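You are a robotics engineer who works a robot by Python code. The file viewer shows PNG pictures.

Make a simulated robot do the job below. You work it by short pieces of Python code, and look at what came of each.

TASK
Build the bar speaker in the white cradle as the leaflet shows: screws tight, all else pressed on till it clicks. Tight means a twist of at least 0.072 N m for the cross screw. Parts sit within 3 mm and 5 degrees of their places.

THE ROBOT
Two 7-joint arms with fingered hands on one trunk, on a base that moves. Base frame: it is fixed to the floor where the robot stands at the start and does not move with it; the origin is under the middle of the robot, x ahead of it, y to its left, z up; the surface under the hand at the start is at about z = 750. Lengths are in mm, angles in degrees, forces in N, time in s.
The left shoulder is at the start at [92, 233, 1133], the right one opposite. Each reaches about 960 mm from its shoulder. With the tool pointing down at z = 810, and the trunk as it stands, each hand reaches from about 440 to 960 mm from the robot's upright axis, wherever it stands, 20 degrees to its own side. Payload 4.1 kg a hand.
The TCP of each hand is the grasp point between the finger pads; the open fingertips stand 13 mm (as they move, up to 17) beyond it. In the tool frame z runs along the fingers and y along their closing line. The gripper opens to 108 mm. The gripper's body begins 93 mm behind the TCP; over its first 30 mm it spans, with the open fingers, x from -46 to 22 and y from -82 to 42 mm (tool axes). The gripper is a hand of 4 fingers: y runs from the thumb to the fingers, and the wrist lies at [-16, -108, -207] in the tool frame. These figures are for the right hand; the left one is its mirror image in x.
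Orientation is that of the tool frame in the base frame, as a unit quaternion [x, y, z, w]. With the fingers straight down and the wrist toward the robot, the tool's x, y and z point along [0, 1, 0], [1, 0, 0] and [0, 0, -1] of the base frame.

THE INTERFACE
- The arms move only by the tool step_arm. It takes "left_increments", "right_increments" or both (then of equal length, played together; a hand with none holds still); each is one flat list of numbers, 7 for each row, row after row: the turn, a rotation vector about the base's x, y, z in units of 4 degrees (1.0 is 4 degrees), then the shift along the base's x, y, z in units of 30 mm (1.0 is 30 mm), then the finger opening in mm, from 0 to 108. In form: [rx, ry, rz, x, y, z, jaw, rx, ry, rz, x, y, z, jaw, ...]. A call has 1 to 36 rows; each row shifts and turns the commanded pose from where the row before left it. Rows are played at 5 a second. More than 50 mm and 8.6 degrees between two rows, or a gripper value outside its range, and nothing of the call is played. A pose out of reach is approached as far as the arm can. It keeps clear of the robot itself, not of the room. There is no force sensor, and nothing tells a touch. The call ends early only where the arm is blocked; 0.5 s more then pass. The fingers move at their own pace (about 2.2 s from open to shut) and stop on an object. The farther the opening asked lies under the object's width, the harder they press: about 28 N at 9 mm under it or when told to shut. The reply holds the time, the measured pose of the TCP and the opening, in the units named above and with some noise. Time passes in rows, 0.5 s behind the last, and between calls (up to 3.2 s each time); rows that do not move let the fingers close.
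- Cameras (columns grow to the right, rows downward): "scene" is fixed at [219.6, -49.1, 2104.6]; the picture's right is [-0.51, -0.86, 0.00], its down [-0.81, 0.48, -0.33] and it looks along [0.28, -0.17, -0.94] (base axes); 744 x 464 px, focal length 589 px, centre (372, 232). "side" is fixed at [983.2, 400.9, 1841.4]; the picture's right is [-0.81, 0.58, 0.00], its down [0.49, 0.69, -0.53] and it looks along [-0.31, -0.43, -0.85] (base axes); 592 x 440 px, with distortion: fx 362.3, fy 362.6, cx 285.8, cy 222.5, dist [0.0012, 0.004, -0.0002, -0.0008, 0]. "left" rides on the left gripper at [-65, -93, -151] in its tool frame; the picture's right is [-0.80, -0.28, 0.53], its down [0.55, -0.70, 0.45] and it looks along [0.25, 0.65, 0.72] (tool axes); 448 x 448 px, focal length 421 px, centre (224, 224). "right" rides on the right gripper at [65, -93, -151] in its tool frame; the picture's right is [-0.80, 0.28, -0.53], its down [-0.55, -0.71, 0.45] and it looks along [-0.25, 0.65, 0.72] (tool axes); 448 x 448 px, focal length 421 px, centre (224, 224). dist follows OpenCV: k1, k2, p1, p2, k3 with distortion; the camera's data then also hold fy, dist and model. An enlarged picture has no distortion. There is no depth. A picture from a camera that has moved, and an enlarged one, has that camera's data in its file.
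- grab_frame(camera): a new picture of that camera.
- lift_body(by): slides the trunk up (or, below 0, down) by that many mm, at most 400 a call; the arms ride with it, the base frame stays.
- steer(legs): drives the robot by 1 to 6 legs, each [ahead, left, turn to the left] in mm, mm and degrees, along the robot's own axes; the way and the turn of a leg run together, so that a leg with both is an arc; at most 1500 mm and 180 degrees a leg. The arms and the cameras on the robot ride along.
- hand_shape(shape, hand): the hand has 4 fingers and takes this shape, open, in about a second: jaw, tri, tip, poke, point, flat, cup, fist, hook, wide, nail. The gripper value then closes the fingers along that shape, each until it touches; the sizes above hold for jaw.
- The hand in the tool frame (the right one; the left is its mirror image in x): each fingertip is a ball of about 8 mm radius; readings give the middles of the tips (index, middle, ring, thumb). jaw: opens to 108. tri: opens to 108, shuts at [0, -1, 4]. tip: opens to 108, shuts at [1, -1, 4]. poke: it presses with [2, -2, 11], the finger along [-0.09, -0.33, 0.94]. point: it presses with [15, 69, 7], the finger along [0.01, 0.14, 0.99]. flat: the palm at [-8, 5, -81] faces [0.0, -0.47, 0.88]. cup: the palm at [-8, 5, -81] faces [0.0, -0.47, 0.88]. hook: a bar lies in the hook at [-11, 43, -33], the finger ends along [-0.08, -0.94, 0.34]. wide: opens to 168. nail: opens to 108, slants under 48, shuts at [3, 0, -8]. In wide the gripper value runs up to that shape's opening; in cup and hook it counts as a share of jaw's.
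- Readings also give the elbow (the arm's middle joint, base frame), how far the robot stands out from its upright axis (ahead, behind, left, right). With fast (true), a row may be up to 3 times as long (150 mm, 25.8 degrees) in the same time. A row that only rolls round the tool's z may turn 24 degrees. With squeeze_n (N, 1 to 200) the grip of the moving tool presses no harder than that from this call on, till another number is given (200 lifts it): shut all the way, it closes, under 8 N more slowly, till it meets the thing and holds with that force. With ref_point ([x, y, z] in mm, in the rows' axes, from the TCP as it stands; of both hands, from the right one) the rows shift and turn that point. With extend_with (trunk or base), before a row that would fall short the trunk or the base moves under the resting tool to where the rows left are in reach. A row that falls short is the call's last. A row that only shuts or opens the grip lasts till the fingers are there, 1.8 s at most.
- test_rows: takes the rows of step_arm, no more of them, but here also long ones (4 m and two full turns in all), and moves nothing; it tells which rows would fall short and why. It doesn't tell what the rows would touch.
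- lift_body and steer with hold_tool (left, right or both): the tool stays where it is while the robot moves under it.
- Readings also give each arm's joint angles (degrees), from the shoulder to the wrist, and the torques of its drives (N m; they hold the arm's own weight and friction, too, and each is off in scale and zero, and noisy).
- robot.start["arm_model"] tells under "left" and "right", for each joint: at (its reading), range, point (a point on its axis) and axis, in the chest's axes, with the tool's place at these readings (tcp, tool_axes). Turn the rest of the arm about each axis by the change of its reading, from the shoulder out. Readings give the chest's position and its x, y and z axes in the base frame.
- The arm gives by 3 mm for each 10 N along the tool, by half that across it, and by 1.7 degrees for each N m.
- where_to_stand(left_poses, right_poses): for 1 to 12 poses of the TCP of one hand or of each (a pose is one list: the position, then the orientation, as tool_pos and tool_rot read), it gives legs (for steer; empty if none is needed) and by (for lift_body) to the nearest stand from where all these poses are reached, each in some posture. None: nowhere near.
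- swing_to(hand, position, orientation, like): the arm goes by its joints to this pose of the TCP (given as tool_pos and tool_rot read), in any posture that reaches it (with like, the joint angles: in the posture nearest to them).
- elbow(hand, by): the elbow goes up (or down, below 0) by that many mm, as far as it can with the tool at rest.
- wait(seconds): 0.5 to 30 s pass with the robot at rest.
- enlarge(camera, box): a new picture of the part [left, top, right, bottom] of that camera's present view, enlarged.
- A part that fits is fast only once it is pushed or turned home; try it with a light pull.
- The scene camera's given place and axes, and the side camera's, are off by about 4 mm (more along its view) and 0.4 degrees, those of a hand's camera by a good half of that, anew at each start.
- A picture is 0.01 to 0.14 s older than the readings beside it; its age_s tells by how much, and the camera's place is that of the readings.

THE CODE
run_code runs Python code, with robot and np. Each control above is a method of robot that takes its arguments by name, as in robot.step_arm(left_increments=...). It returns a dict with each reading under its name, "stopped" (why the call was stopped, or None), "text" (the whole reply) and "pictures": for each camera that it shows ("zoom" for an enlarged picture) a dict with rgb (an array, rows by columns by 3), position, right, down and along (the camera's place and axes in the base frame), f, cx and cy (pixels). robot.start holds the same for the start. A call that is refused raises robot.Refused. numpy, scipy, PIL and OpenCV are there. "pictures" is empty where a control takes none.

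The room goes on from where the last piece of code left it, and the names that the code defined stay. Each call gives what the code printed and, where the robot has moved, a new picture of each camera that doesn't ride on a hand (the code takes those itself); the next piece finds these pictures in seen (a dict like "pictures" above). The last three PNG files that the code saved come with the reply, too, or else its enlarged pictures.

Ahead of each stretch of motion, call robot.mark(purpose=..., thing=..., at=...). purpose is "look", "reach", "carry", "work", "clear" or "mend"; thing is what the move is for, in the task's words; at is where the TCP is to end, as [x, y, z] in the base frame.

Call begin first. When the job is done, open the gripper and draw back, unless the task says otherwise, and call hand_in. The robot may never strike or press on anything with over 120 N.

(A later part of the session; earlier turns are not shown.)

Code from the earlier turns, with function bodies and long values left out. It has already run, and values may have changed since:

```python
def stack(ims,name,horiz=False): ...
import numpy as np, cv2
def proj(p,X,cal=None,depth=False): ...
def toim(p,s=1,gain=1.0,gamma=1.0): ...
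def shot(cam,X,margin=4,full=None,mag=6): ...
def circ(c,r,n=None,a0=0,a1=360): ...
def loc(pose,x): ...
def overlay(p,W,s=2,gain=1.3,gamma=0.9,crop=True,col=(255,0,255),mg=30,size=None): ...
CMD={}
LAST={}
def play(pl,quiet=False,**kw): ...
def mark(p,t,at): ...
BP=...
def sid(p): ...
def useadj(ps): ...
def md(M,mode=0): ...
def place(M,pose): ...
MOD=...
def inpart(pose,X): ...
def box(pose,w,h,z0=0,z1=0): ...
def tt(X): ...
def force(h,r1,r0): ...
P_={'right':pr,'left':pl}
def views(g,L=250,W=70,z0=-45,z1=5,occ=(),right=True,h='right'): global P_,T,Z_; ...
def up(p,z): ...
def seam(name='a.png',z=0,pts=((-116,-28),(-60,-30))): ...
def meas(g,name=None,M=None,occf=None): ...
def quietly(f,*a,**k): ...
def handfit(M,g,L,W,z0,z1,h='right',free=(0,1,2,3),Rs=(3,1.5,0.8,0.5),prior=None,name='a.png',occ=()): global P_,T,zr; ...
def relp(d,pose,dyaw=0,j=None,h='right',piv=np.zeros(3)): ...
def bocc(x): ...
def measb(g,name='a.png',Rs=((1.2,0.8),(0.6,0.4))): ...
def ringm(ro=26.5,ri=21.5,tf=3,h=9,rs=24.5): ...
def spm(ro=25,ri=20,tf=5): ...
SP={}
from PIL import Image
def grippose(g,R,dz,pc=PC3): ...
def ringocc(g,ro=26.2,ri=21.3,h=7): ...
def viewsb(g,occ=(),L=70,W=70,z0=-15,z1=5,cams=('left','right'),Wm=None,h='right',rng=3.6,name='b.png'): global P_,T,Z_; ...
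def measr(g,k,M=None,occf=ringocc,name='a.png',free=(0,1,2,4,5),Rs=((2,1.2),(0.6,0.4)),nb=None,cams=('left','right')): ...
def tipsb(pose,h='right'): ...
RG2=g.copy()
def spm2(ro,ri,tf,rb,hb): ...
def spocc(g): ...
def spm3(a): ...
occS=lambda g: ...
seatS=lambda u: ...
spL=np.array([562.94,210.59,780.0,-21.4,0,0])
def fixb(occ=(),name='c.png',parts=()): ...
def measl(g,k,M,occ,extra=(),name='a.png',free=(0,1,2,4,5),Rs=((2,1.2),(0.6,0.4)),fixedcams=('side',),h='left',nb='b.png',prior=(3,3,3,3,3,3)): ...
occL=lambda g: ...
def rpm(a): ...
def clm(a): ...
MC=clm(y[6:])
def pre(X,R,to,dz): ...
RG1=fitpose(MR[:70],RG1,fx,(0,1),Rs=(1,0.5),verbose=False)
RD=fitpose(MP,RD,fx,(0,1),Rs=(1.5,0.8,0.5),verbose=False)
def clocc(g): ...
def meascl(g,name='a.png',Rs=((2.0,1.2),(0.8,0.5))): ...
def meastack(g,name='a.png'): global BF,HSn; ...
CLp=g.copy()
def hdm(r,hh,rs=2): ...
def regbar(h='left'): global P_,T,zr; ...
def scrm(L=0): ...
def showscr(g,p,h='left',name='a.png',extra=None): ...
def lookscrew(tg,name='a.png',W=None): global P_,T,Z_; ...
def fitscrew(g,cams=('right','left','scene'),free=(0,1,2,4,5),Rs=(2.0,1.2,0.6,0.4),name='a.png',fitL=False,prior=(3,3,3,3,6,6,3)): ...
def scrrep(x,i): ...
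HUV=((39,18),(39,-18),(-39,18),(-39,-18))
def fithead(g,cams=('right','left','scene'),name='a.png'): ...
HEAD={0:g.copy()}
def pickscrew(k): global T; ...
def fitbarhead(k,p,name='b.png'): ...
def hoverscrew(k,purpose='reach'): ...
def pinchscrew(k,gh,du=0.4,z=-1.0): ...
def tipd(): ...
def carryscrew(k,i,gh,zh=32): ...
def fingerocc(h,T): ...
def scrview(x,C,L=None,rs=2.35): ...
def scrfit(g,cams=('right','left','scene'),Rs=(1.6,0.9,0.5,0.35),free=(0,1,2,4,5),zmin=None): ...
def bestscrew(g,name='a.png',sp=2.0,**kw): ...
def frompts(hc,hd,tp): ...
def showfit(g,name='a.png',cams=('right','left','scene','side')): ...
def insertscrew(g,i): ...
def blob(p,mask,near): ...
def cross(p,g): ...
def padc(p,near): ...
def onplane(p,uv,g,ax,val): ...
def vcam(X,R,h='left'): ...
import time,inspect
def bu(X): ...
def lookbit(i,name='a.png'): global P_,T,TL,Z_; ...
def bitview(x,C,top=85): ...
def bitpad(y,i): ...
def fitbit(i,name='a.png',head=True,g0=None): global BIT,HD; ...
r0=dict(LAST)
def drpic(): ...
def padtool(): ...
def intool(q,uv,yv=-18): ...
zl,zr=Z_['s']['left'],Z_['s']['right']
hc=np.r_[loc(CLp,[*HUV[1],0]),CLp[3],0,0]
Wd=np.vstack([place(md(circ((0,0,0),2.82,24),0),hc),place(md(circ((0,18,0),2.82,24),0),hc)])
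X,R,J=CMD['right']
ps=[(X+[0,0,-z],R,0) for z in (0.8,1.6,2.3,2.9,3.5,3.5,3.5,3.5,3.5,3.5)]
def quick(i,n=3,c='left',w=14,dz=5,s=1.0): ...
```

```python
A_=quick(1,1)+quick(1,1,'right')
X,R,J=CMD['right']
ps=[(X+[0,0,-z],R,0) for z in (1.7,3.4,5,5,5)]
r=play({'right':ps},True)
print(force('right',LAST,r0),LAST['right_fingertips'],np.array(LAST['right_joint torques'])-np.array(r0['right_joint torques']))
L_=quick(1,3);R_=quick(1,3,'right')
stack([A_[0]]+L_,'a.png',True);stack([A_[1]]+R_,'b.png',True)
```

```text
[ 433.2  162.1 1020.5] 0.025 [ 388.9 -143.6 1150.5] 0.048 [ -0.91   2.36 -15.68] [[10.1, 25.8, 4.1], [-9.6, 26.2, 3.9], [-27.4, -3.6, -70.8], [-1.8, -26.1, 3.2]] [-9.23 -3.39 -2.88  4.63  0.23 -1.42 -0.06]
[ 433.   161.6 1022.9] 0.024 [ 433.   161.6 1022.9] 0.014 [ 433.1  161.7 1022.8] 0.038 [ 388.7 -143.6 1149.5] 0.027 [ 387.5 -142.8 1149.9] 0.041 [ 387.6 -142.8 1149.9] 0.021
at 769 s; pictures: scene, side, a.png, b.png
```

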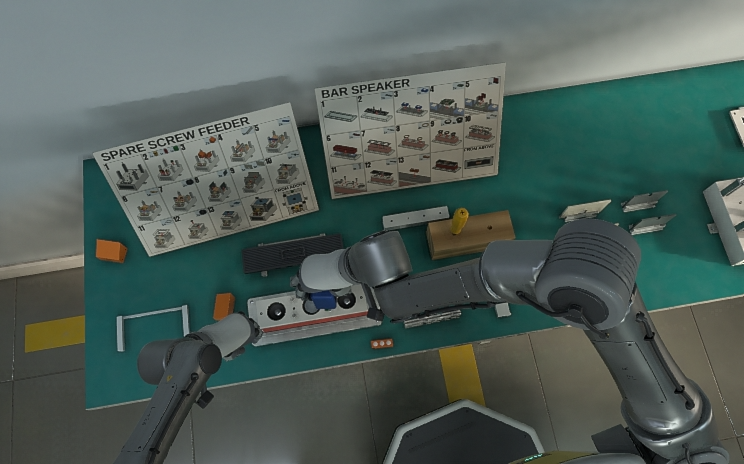

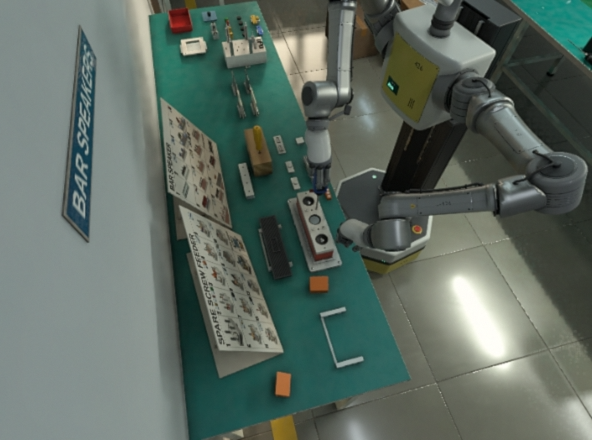

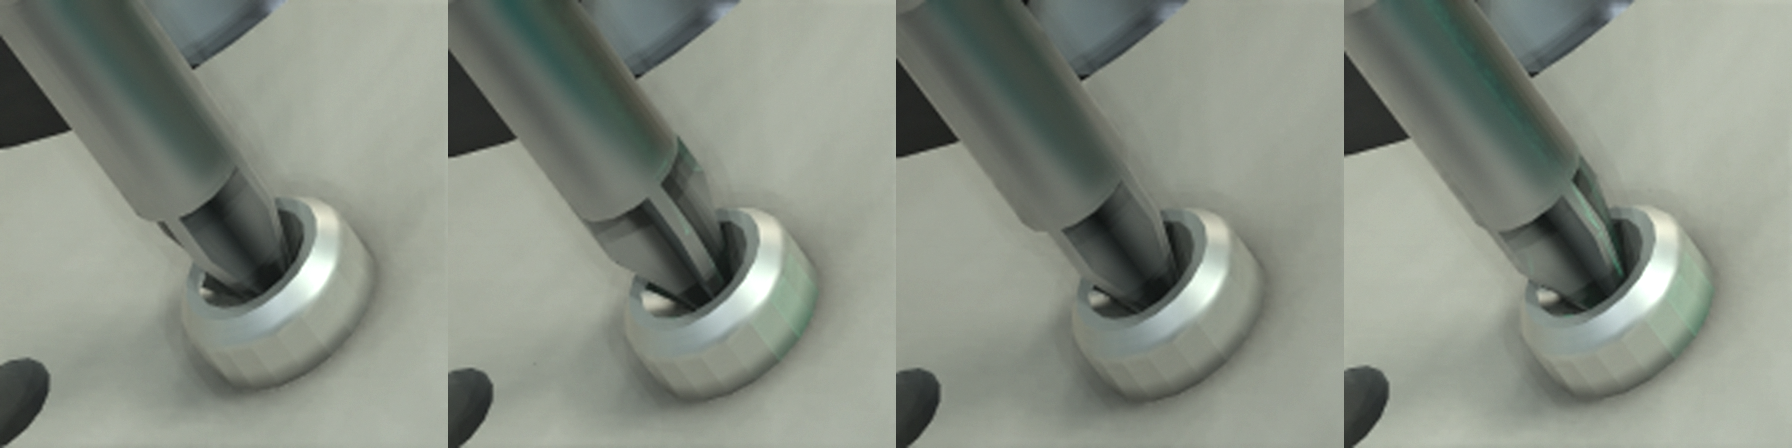

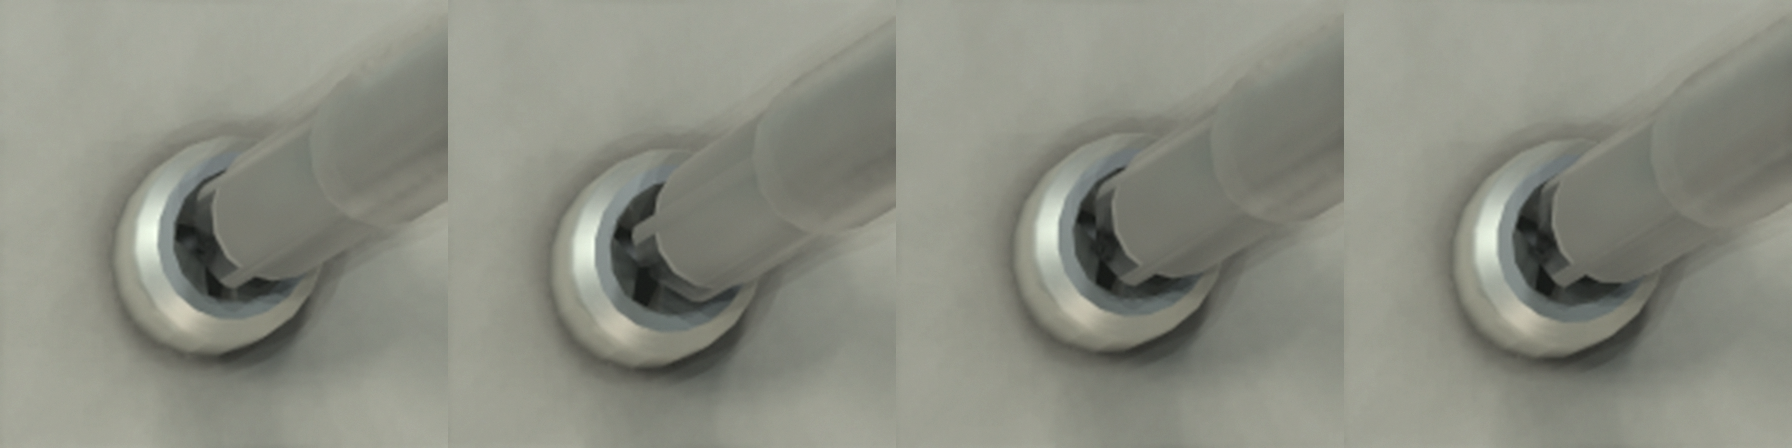

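```python
X,R,J=CMD['right']
ps=[(X+[0,0,-z],R,0) for z in (2,4,6,6,6)]
r=play({'right':ps},True)
print(force('right',LAST,r0),LAST['right_fingertips'],np.array(LAST['right_joint torques'])-np.array(r0['right_joint torques']),LAST['right_tool_pos'] if 'right_tool_pos' in LAST else '')
L_=quick(1,4);R_=quick(1,4,'right')
stack(L_,'a.png',True);stack(R_,'b.png',True)
```

```text
[ -0.26   2.86 -24.89] [[10.2, 23.7, 3.2], [-9.6, 26.2, 3.9], [-27.4, -3.6, -70.8], [-1.8, -27.0, 2.1]] [-14.53  -5.94  -4.5    7.8    0.52  -2.45   0.  ] [494.2, -104.2, 996.9]
[ 432.8  161.5 1023.1] 0.014 [ 432.7  161.6 1023.2] 0.038 [ 432.7  161.5 1023.2] 0.038 [ 432.6  161.6 1023.2] 0.028 [ 386.9 -145.2 1148.3] 0.031 [ 386.8 -145.3 1147.9] 0.044 [ 387.  -145.3 1148.3] 0.035 [ 387.1 -145.2 1147.9] 0.025
at 774 s; pictures: scene, side, a.png, b.png
```

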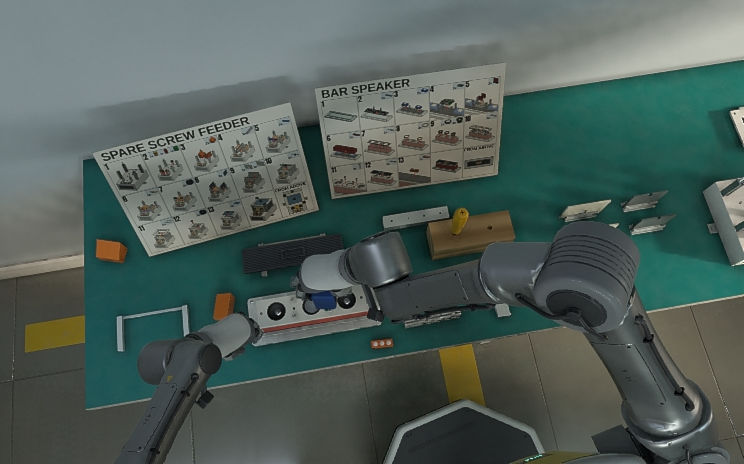

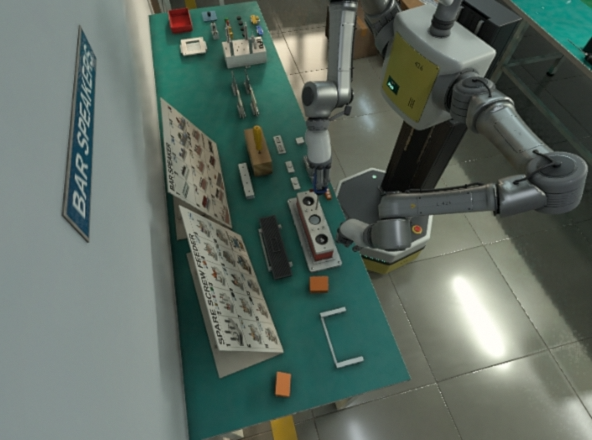

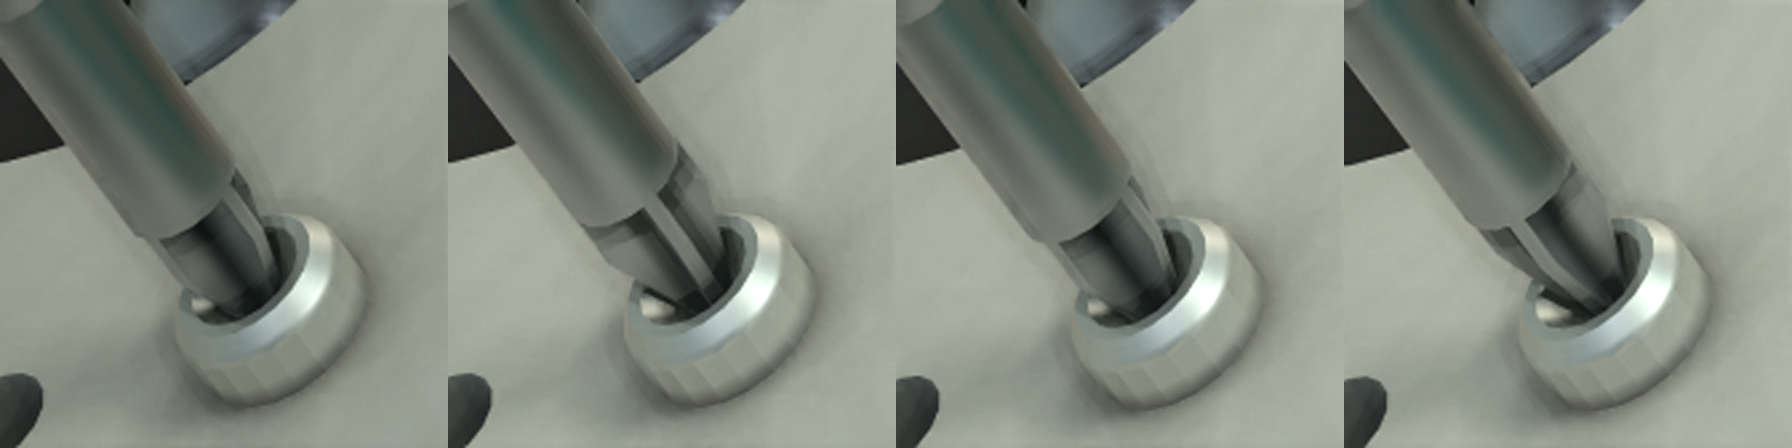

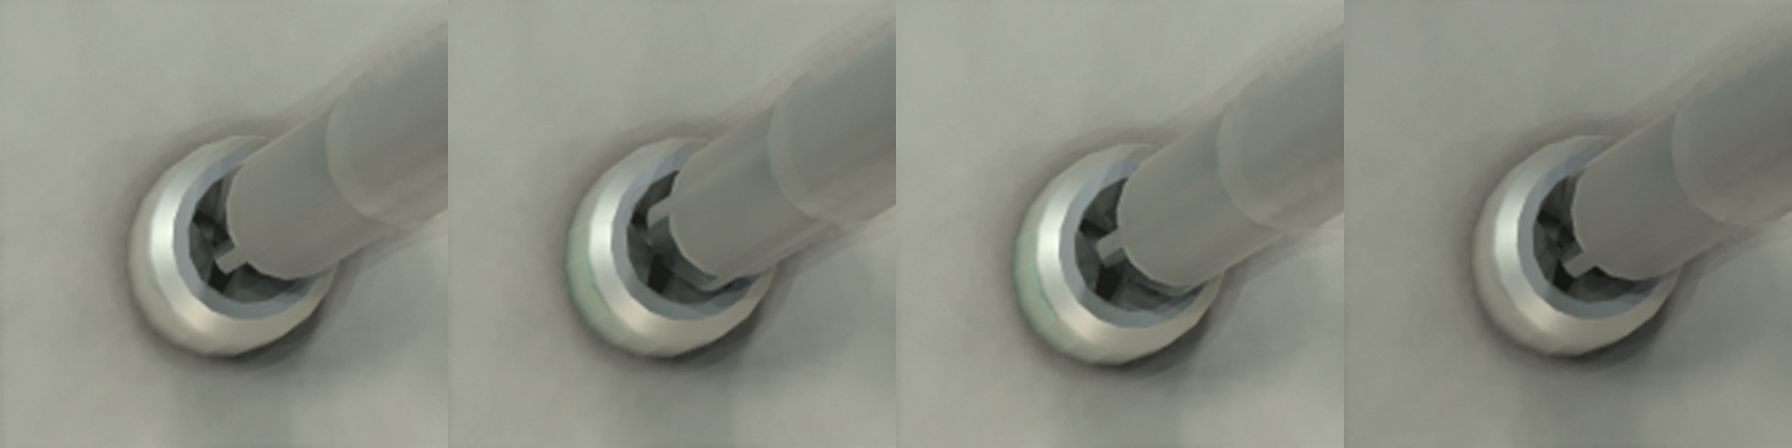

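```python
def feat(im):
    a=np.asarray(im.convert('L'),float);a=cv2.GaussianBlur(a,(0,0),2);return a
def simil(ims):
    f=[feat(i).astype(np.float32) for i in ims];t=f[0][175:290,140:290];return [round(float(cv2.matchTemplate(g[150:315,115:315],t,cv2.TM_CCOEFF_NORMED).max()),3) for g in f[1:]]
print('ref (turning)',simil(L_))
rows=[]
for k in range(2):
    X,R,J=CMD['right']
    r=play({'right':[(X+[0,0,-z],R,0) for z in (2,4,6,6)]},True)
    F=force('right',LAST,r0);L_=quick(1,4);s_=simil(L_);rows.append(L_);print('\nF',F,LAST['right_tool_pos'],LAST['right_fingertips'],s_)
    if min(s_)>0.985:break
X,R,J=CMD['right'];zc=LAST['right_tool_pos'][2]
dz=zc+12-X[2];print('lift',dz)
mark('clear','cross screw',X+[0,0,dz])
r=play({'right':[(X+[0,0,dz*f],R,0) for f in (0.6,1)]},True)
for k,L in enumerate(rows):stack(L,'ab'[k]+'.png',True)
lookbit(1);y,hd=fitbit(1,'c.png',g0=HEAD[1]-[0,0,3.6,0,0,0])
```

```text
ref (turning) [0.767, 0.984, 0.856]
[ 432.5  161.4 1023.3] 0.04 [ 431.6  162.7 1020.8] 0.031 [ 431.6  162.7 1020.8] 0.044 [ 431.6  162.7 1020.9] 0.045 
F [  0.02   3.31 -34.52] [495.1, -104.1, 994.8] [[10.2, 23.7, 3.2], [-9.6, 26.2, 3.9], [-27.4, -3.6, -70.8], [-1.8, -27.0, 2.1]] [0.964, 0.789, 0.759]
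[ 431.3  162.7 1021. ] 0.029 [ 431.4  162.6 1021. ] 0.043 [ 431.4  162.6 1021. ] 0.033 [ 431.4  162.6 1021. ] 0.047 
F [ -3.38   3.25 -38.54] [495.0, -103.7, 990.3] [[10.2, 23.7, 3.2], [-8.7, 24.4, 3.1], [-27.4, -3.6, -70.8], [-1.8, -27.0, 2.1]] [0.681, 0.703, 0.925]
lift 26.625777825040473
reg [-0.08  0.02  0.06  0.77 -1.58 -1.99] 210 / 211
reg [ 0.02 -0.01 -0.03 -0.34  0.14  0.01] 274 / 277
tip vs head [ 0.13 -2.05 -6.02]
head in hole [-0.22  0.73  3.91] tip in hole [ 0.29 -1.09  2.34] tilt [0.61 0.04] tip in tool [  1.55   0.48 169.07]
at 780 s; pictures: scene, side, a.png, b.png, c.png
```

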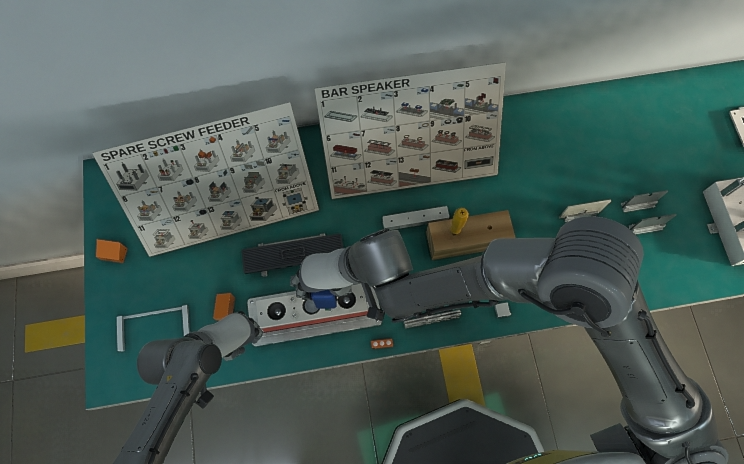

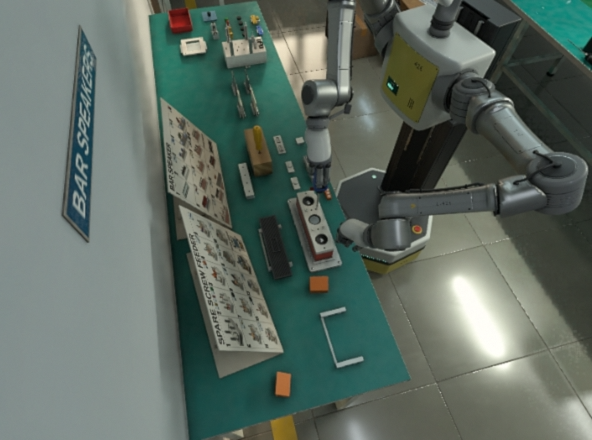

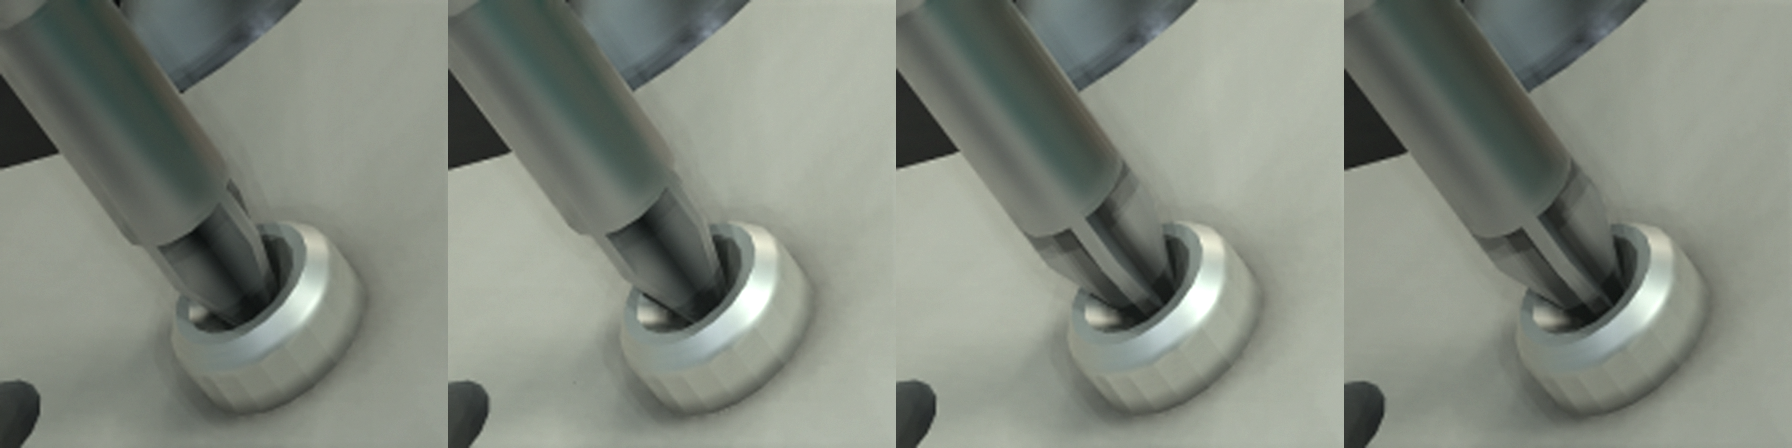

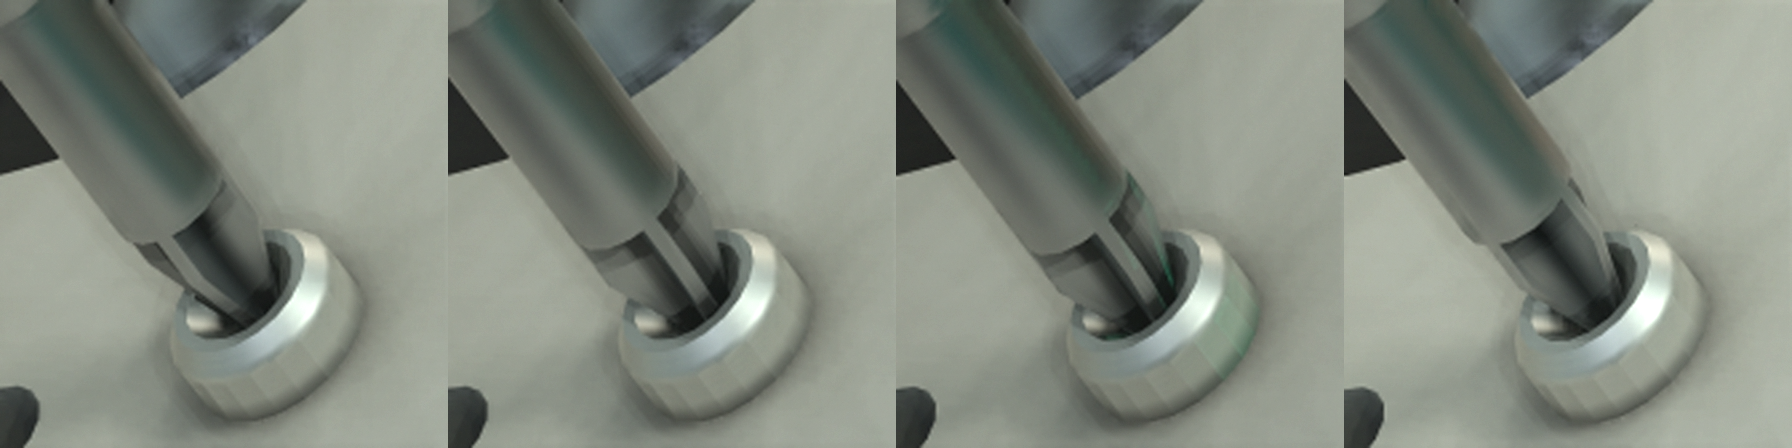

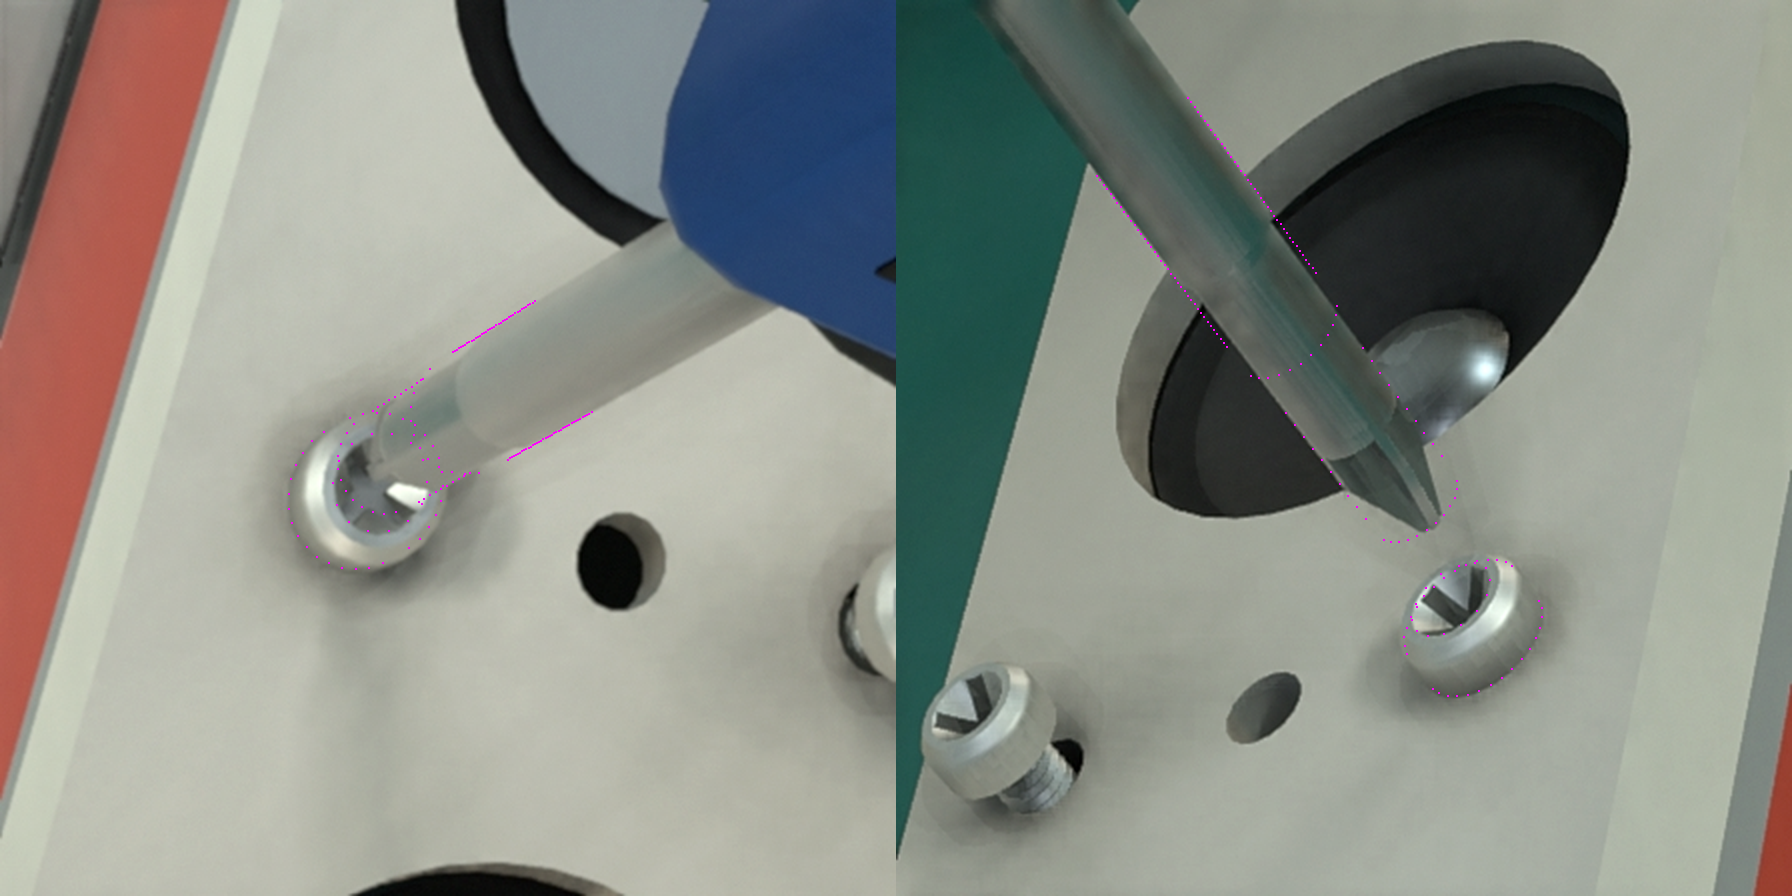

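```python
lookbit(1)
Wm=place(MC,CLp)
ims=[]
for c in ('right','left'):
    q=shot(c,box(CLp,245,66,-40,10),full=P_[c]);useadj([q]);ims.append(overlay(q,Wm,s=2,crop=False))
stack(ims,'a.png',True)
stack([toim(shot(c,box(CLp,245,66,-60,10)),s,1.3) for c,s in (('scene',1.4),('side',1.4))],'b.png',True)
ims=[]
for c in ('right','left'):
    q=shot(c,box(np.r_[loc(CLp,[78,0,0]),CLp[3:]],50,50,-10,0),full=P_[c]);ims.append(toim(q,2,1.6,0.8))
stack(ims,'c.png',True)
```

```text
reg [-0.08  0.02  0.06  0.77 -1.58 -1.99] 210 / 211
reg [ 0.02 -0.01 -0.03 -0.34  0.14  0.01] 275 / 277
tip vs head [ 0.13 -2.05 -6.02]
at 780 s; pictures: a.png, b.png, c.png
```

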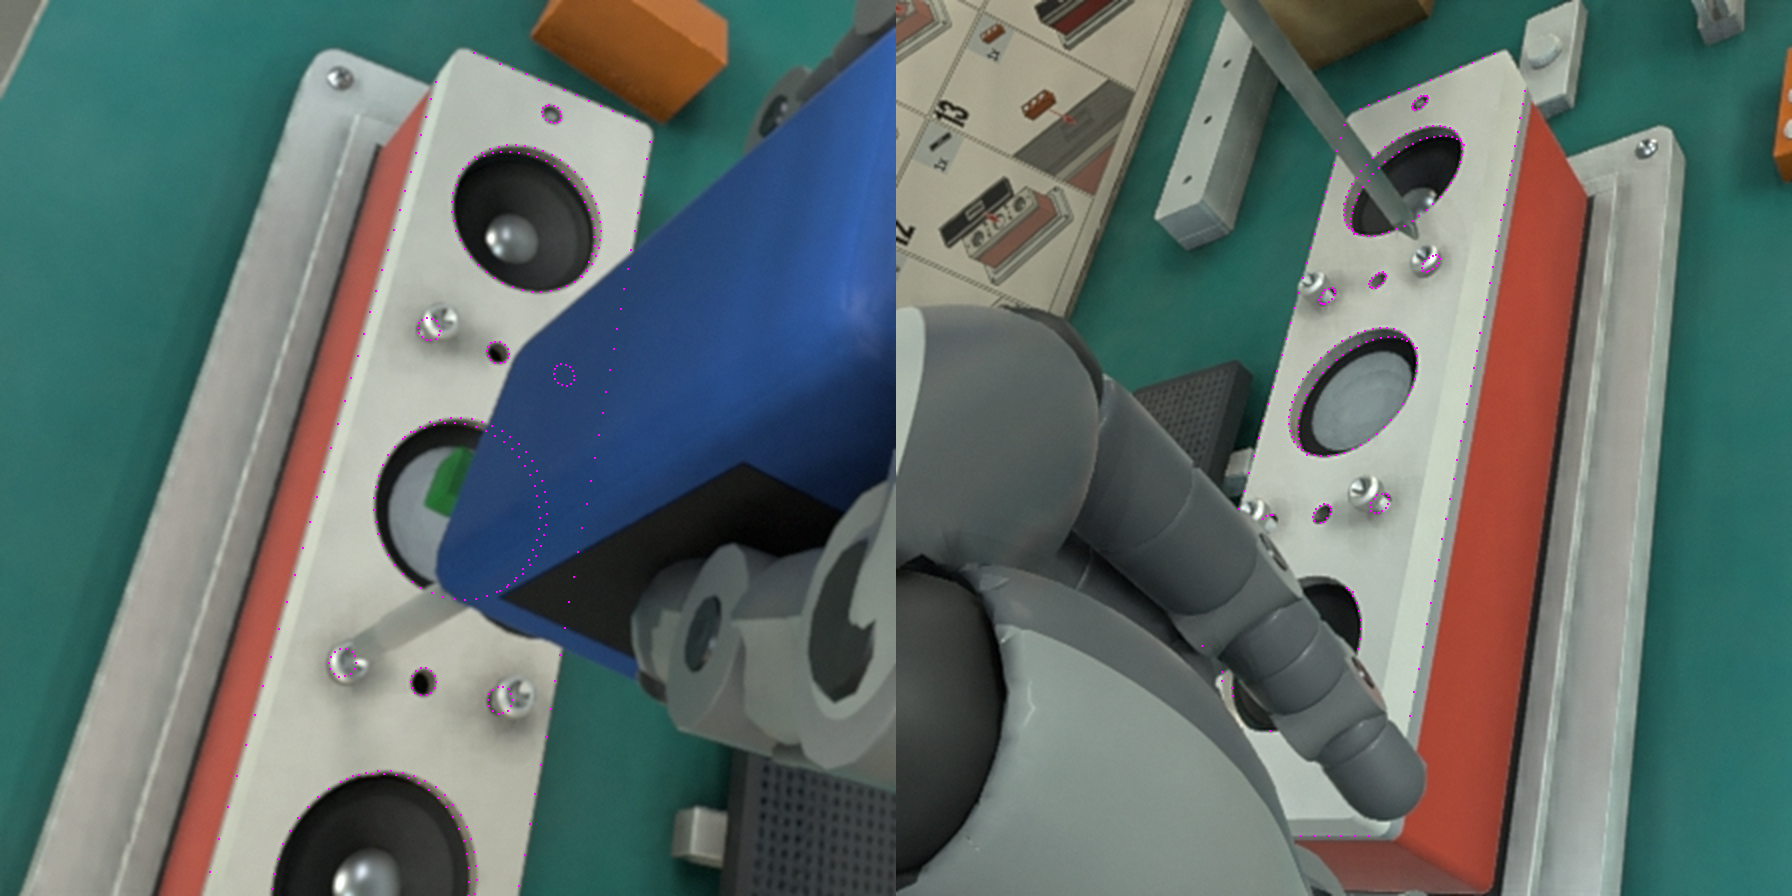

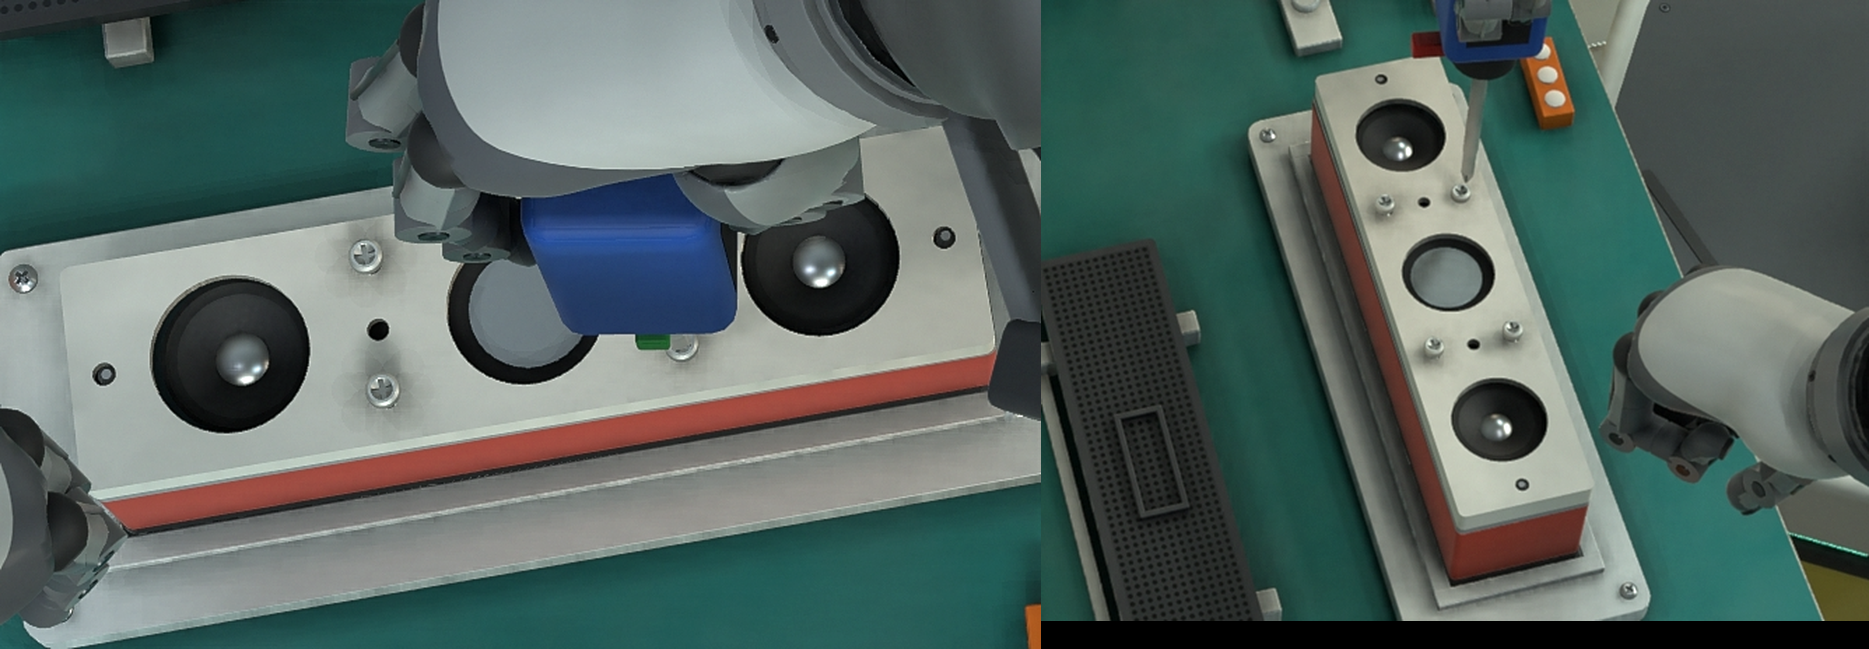

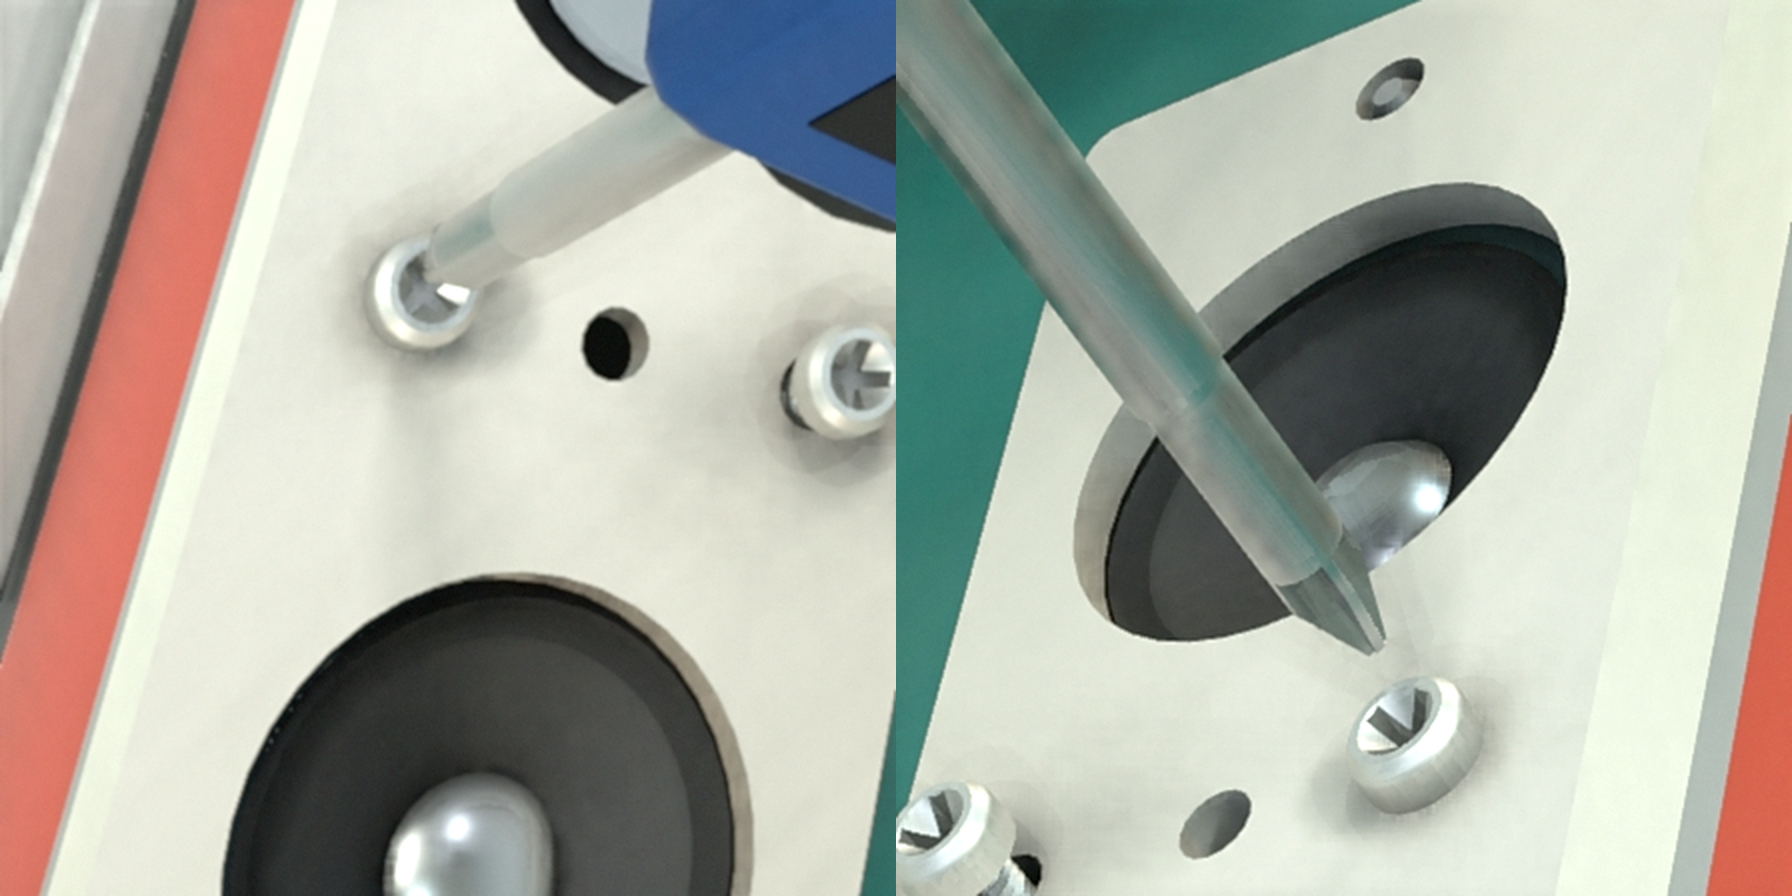

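```python
print(MOD.keys(),BP.keys())
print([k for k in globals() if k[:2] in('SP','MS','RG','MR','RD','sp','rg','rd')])
for k in ('baffle',):
    M=MOD[k];print(k,M.shape)
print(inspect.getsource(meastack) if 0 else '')
for k in MOD:
    if 'sp' in k or 'ring' in k or 'rad' in k:
        M=MOD[k];rr=np.hypot(M[:,0],M[:,1]).round(1);print(k,sorted(set(zip(rr,M[:,2].round(1)))))
rr=np.hypot(MC[:,0]-78,MC[:,1]);print(sorted(set(zip(rr[rr<30].round(1),MC[rr<30,2].round(1))))[:20])
M=MOD['baffle'];rr=np.hypot(M[:,0]-78,M[:,1]);print(sorted(set(zip(rr[rr<29].round(1),M[rr<29,2].round(1))))[:20])
```

```text
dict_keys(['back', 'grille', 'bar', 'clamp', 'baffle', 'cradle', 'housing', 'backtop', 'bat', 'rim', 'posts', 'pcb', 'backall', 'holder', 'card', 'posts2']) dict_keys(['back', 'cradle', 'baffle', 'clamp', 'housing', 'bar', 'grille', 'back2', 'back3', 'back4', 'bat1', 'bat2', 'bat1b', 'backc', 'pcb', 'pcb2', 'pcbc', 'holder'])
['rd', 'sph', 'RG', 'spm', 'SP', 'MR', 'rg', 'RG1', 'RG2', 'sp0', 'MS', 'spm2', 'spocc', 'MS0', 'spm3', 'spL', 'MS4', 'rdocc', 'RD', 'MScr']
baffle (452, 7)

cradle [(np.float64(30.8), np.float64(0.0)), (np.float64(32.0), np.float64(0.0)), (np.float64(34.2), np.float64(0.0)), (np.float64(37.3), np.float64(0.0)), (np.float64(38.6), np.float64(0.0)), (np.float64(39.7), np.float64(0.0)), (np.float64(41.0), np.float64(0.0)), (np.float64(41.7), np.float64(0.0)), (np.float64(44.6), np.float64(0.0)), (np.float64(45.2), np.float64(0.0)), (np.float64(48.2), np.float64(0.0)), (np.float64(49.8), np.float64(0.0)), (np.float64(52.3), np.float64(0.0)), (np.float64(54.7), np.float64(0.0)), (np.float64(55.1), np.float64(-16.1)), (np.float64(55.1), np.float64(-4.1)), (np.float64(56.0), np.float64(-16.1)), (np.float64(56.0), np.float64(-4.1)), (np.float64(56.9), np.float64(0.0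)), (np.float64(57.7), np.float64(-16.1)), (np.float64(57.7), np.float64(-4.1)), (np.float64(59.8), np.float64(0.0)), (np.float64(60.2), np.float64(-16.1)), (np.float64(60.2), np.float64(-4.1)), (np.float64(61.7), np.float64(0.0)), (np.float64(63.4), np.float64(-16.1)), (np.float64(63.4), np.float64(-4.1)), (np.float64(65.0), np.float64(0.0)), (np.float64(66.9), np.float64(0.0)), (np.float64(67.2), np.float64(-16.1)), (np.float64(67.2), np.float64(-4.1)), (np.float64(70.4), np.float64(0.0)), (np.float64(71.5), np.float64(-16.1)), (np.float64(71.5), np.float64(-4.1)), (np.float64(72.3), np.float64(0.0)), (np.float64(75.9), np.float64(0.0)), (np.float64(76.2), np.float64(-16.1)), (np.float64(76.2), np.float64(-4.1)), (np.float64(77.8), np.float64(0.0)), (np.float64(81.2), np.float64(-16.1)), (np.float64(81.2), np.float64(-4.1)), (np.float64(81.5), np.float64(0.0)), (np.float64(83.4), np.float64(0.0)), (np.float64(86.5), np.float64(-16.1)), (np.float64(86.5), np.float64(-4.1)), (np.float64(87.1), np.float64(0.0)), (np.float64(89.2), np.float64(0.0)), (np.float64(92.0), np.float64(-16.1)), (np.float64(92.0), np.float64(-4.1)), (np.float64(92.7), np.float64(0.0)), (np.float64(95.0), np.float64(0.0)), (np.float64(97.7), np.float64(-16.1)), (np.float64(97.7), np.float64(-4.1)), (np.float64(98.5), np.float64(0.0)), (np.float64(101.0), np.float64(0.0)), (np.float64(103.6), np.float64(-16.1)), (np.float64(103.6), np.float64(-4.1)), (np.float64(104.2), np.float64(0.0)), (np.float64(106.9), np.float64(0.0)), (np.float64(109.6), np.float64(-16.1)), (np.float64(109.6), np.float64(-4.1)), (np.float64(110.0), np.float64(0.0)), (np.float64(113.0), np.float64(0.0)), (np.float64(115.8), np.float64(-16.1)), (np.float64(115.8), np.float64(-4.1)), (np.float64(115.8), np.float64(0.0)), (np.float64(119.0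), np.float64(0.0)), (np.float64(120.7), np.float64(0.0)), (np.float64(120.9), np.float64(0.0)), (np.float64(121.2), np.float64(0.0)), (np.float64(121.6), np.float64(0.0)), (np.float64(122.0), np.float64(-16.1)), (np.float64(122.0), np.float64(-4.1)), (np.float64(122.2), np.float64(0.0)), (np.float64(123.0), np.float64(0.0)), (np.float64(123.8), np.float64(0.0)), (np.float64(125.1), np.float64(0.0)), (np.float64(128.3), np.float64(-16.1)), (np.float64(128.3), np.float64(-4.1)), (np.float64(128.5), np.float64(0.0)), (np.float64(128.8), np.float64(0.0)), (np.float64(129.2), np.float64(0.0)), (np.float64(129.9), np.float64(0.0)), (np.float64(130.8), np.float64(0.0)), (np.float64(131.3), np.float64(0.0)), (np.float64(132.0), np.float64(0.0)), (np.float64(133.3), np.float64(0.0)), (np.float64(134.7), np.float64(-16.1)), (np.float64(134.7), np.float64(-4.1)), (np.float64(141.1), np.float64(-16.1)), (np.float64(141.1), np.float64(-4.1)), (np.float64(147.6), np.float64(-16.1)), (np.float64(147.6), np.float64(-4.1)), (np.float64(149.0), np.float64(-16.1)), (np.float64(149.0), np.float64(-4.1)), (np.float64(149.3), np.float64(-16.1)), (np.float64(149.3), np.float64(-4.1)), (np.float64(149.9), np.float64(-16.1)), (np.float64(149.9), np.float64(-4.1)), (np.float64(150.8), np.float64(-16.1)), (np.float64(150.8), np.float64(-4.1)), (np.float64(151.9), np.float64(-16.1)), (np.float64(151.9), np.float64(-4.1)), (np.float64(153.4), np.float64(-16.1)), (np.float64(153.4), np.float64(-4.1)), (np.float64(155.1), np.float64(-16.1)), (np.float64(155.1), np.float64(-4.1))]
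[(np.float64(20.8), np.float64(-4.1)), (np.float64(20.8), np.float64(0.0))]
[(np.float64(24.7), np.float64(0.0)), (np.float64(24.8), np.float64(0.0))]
at 780 s; pictures: none, as the robot has not moved
```

```python
for nm in ('MS','MS0','MS4','MR'):
    M=globals()[nm]
    if isinstance(M,np.ndarray):
        rr=np.hypot(M[:,0],M[:,1]).round(1);print(nm,[(float(a),float(b)) for a,b in sorted(set(zip(rr,M[:,2].round(1))))])
print('SP',SP,'RD',RD,'RG1',RG1,'RG2',RG2,'spL',spL)
for nm in ('SP','RD','spL'):
    v=globals()[nm]
    if isinstance(v,dict):
        for k in v:print(nm,k,inpart(CLp,np.array(v[k])[:3]).round(2))
    else:print(nm,inpart(CLp,np.array(v)[:3]).round(2))
```

```text
MS [(20.4, 0.0), (25.0, -5.0), (25.0, 0.0)]
MS0 [(20.2, 0.0), (25.0, -5.0), (25.0, 0.0)]
MS4 [(19.9, -24.8), (20.4, 0.0), (25.0, -5.0), (25.0, 0.0)]
MR [(21.3, -7.0), (21.3, 0.0), (26.2, -2.0), (26.2, 0.0)]
SP {'R': array([ 388.68, -611.24,  779.67,   24.9 ,   19.23,    5.09]), 'L': array([562.94, 210.59, 780.  ,  24.93,  19.29,   0.14]), 'P': array([613.82, 292.02, 764.08,  23.51,  18.33,   0.01])} RD [526.32 -75.98 825.17 -21.4    0.     0.  ] RG1 [554.58  -4.55 820.68 -21.4   -0.28   0.21] RG2 [ 497.08 -147.96  820.78  -21.4    -0.19   -0.02] spL [562.94 210.59 780.   -21.4    0.     0.  ]
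SP R [548.8   70.79 -52.24]
SP L [-279.09  -71.91  -49.09]
SP P [-373.62  -54.88  -64.81]
RD [ 0.77  0.45 -4.96]
spL [-279.09  -71.91  -49.08]
at 780 s; pictures: none, as the robot has not moved
```

```python
def topview(c,u0,half=26,z=-5.0,ppm=14,gain=2.2,pic=None):
    g=np.r_[loc(CLp,[u0,0,0]),CLp[3:]]
    q=pic if pic is not None else shot(c,box(g,2*half,2*half,-8,0),full=P_.get(c))
    if c in P_:useadj([q])
    n=int(2*half*ppm);a=(np.arange(n)+0.5)/ppm-half;U_,V_=np.meshgrid(a,-a)
    P=loc(g,np.c_[U_.ravel(),V_.ravel(),np.full(U_.size,z)]);uv=proj(q,P).reshape(n,n,2).astype(np.float32)-0.5
    im=cv2.remap(q['rgb'],uv[...,0],uv[...,1],cv2.INTER_CUBIC);im=(np.clip((im/255.*gain),0,1)**0.7*255).astype(np.uint8).copy()
    for r_,col in((20.4,(255,0,255)),):
        for t in np.arange(0,360,4):
            x=(half+r_*np.cos(np.radians(t)))*ppm;y=(half-r_*np.sin(np.radians(t)))*ppm;cv2.circle(im,(int(x),int(y)),1,col,-1)
    return Image.fromarray(im)
stack([topview(c,78,ppm=11) for c in('right','left','side')],'a.png',True)
stack([topview(c,-78,ppm=11) for c in('right','scene','side')],'b.png',True)
```

```text
at 780 s; pictures: a.png, b.png
```

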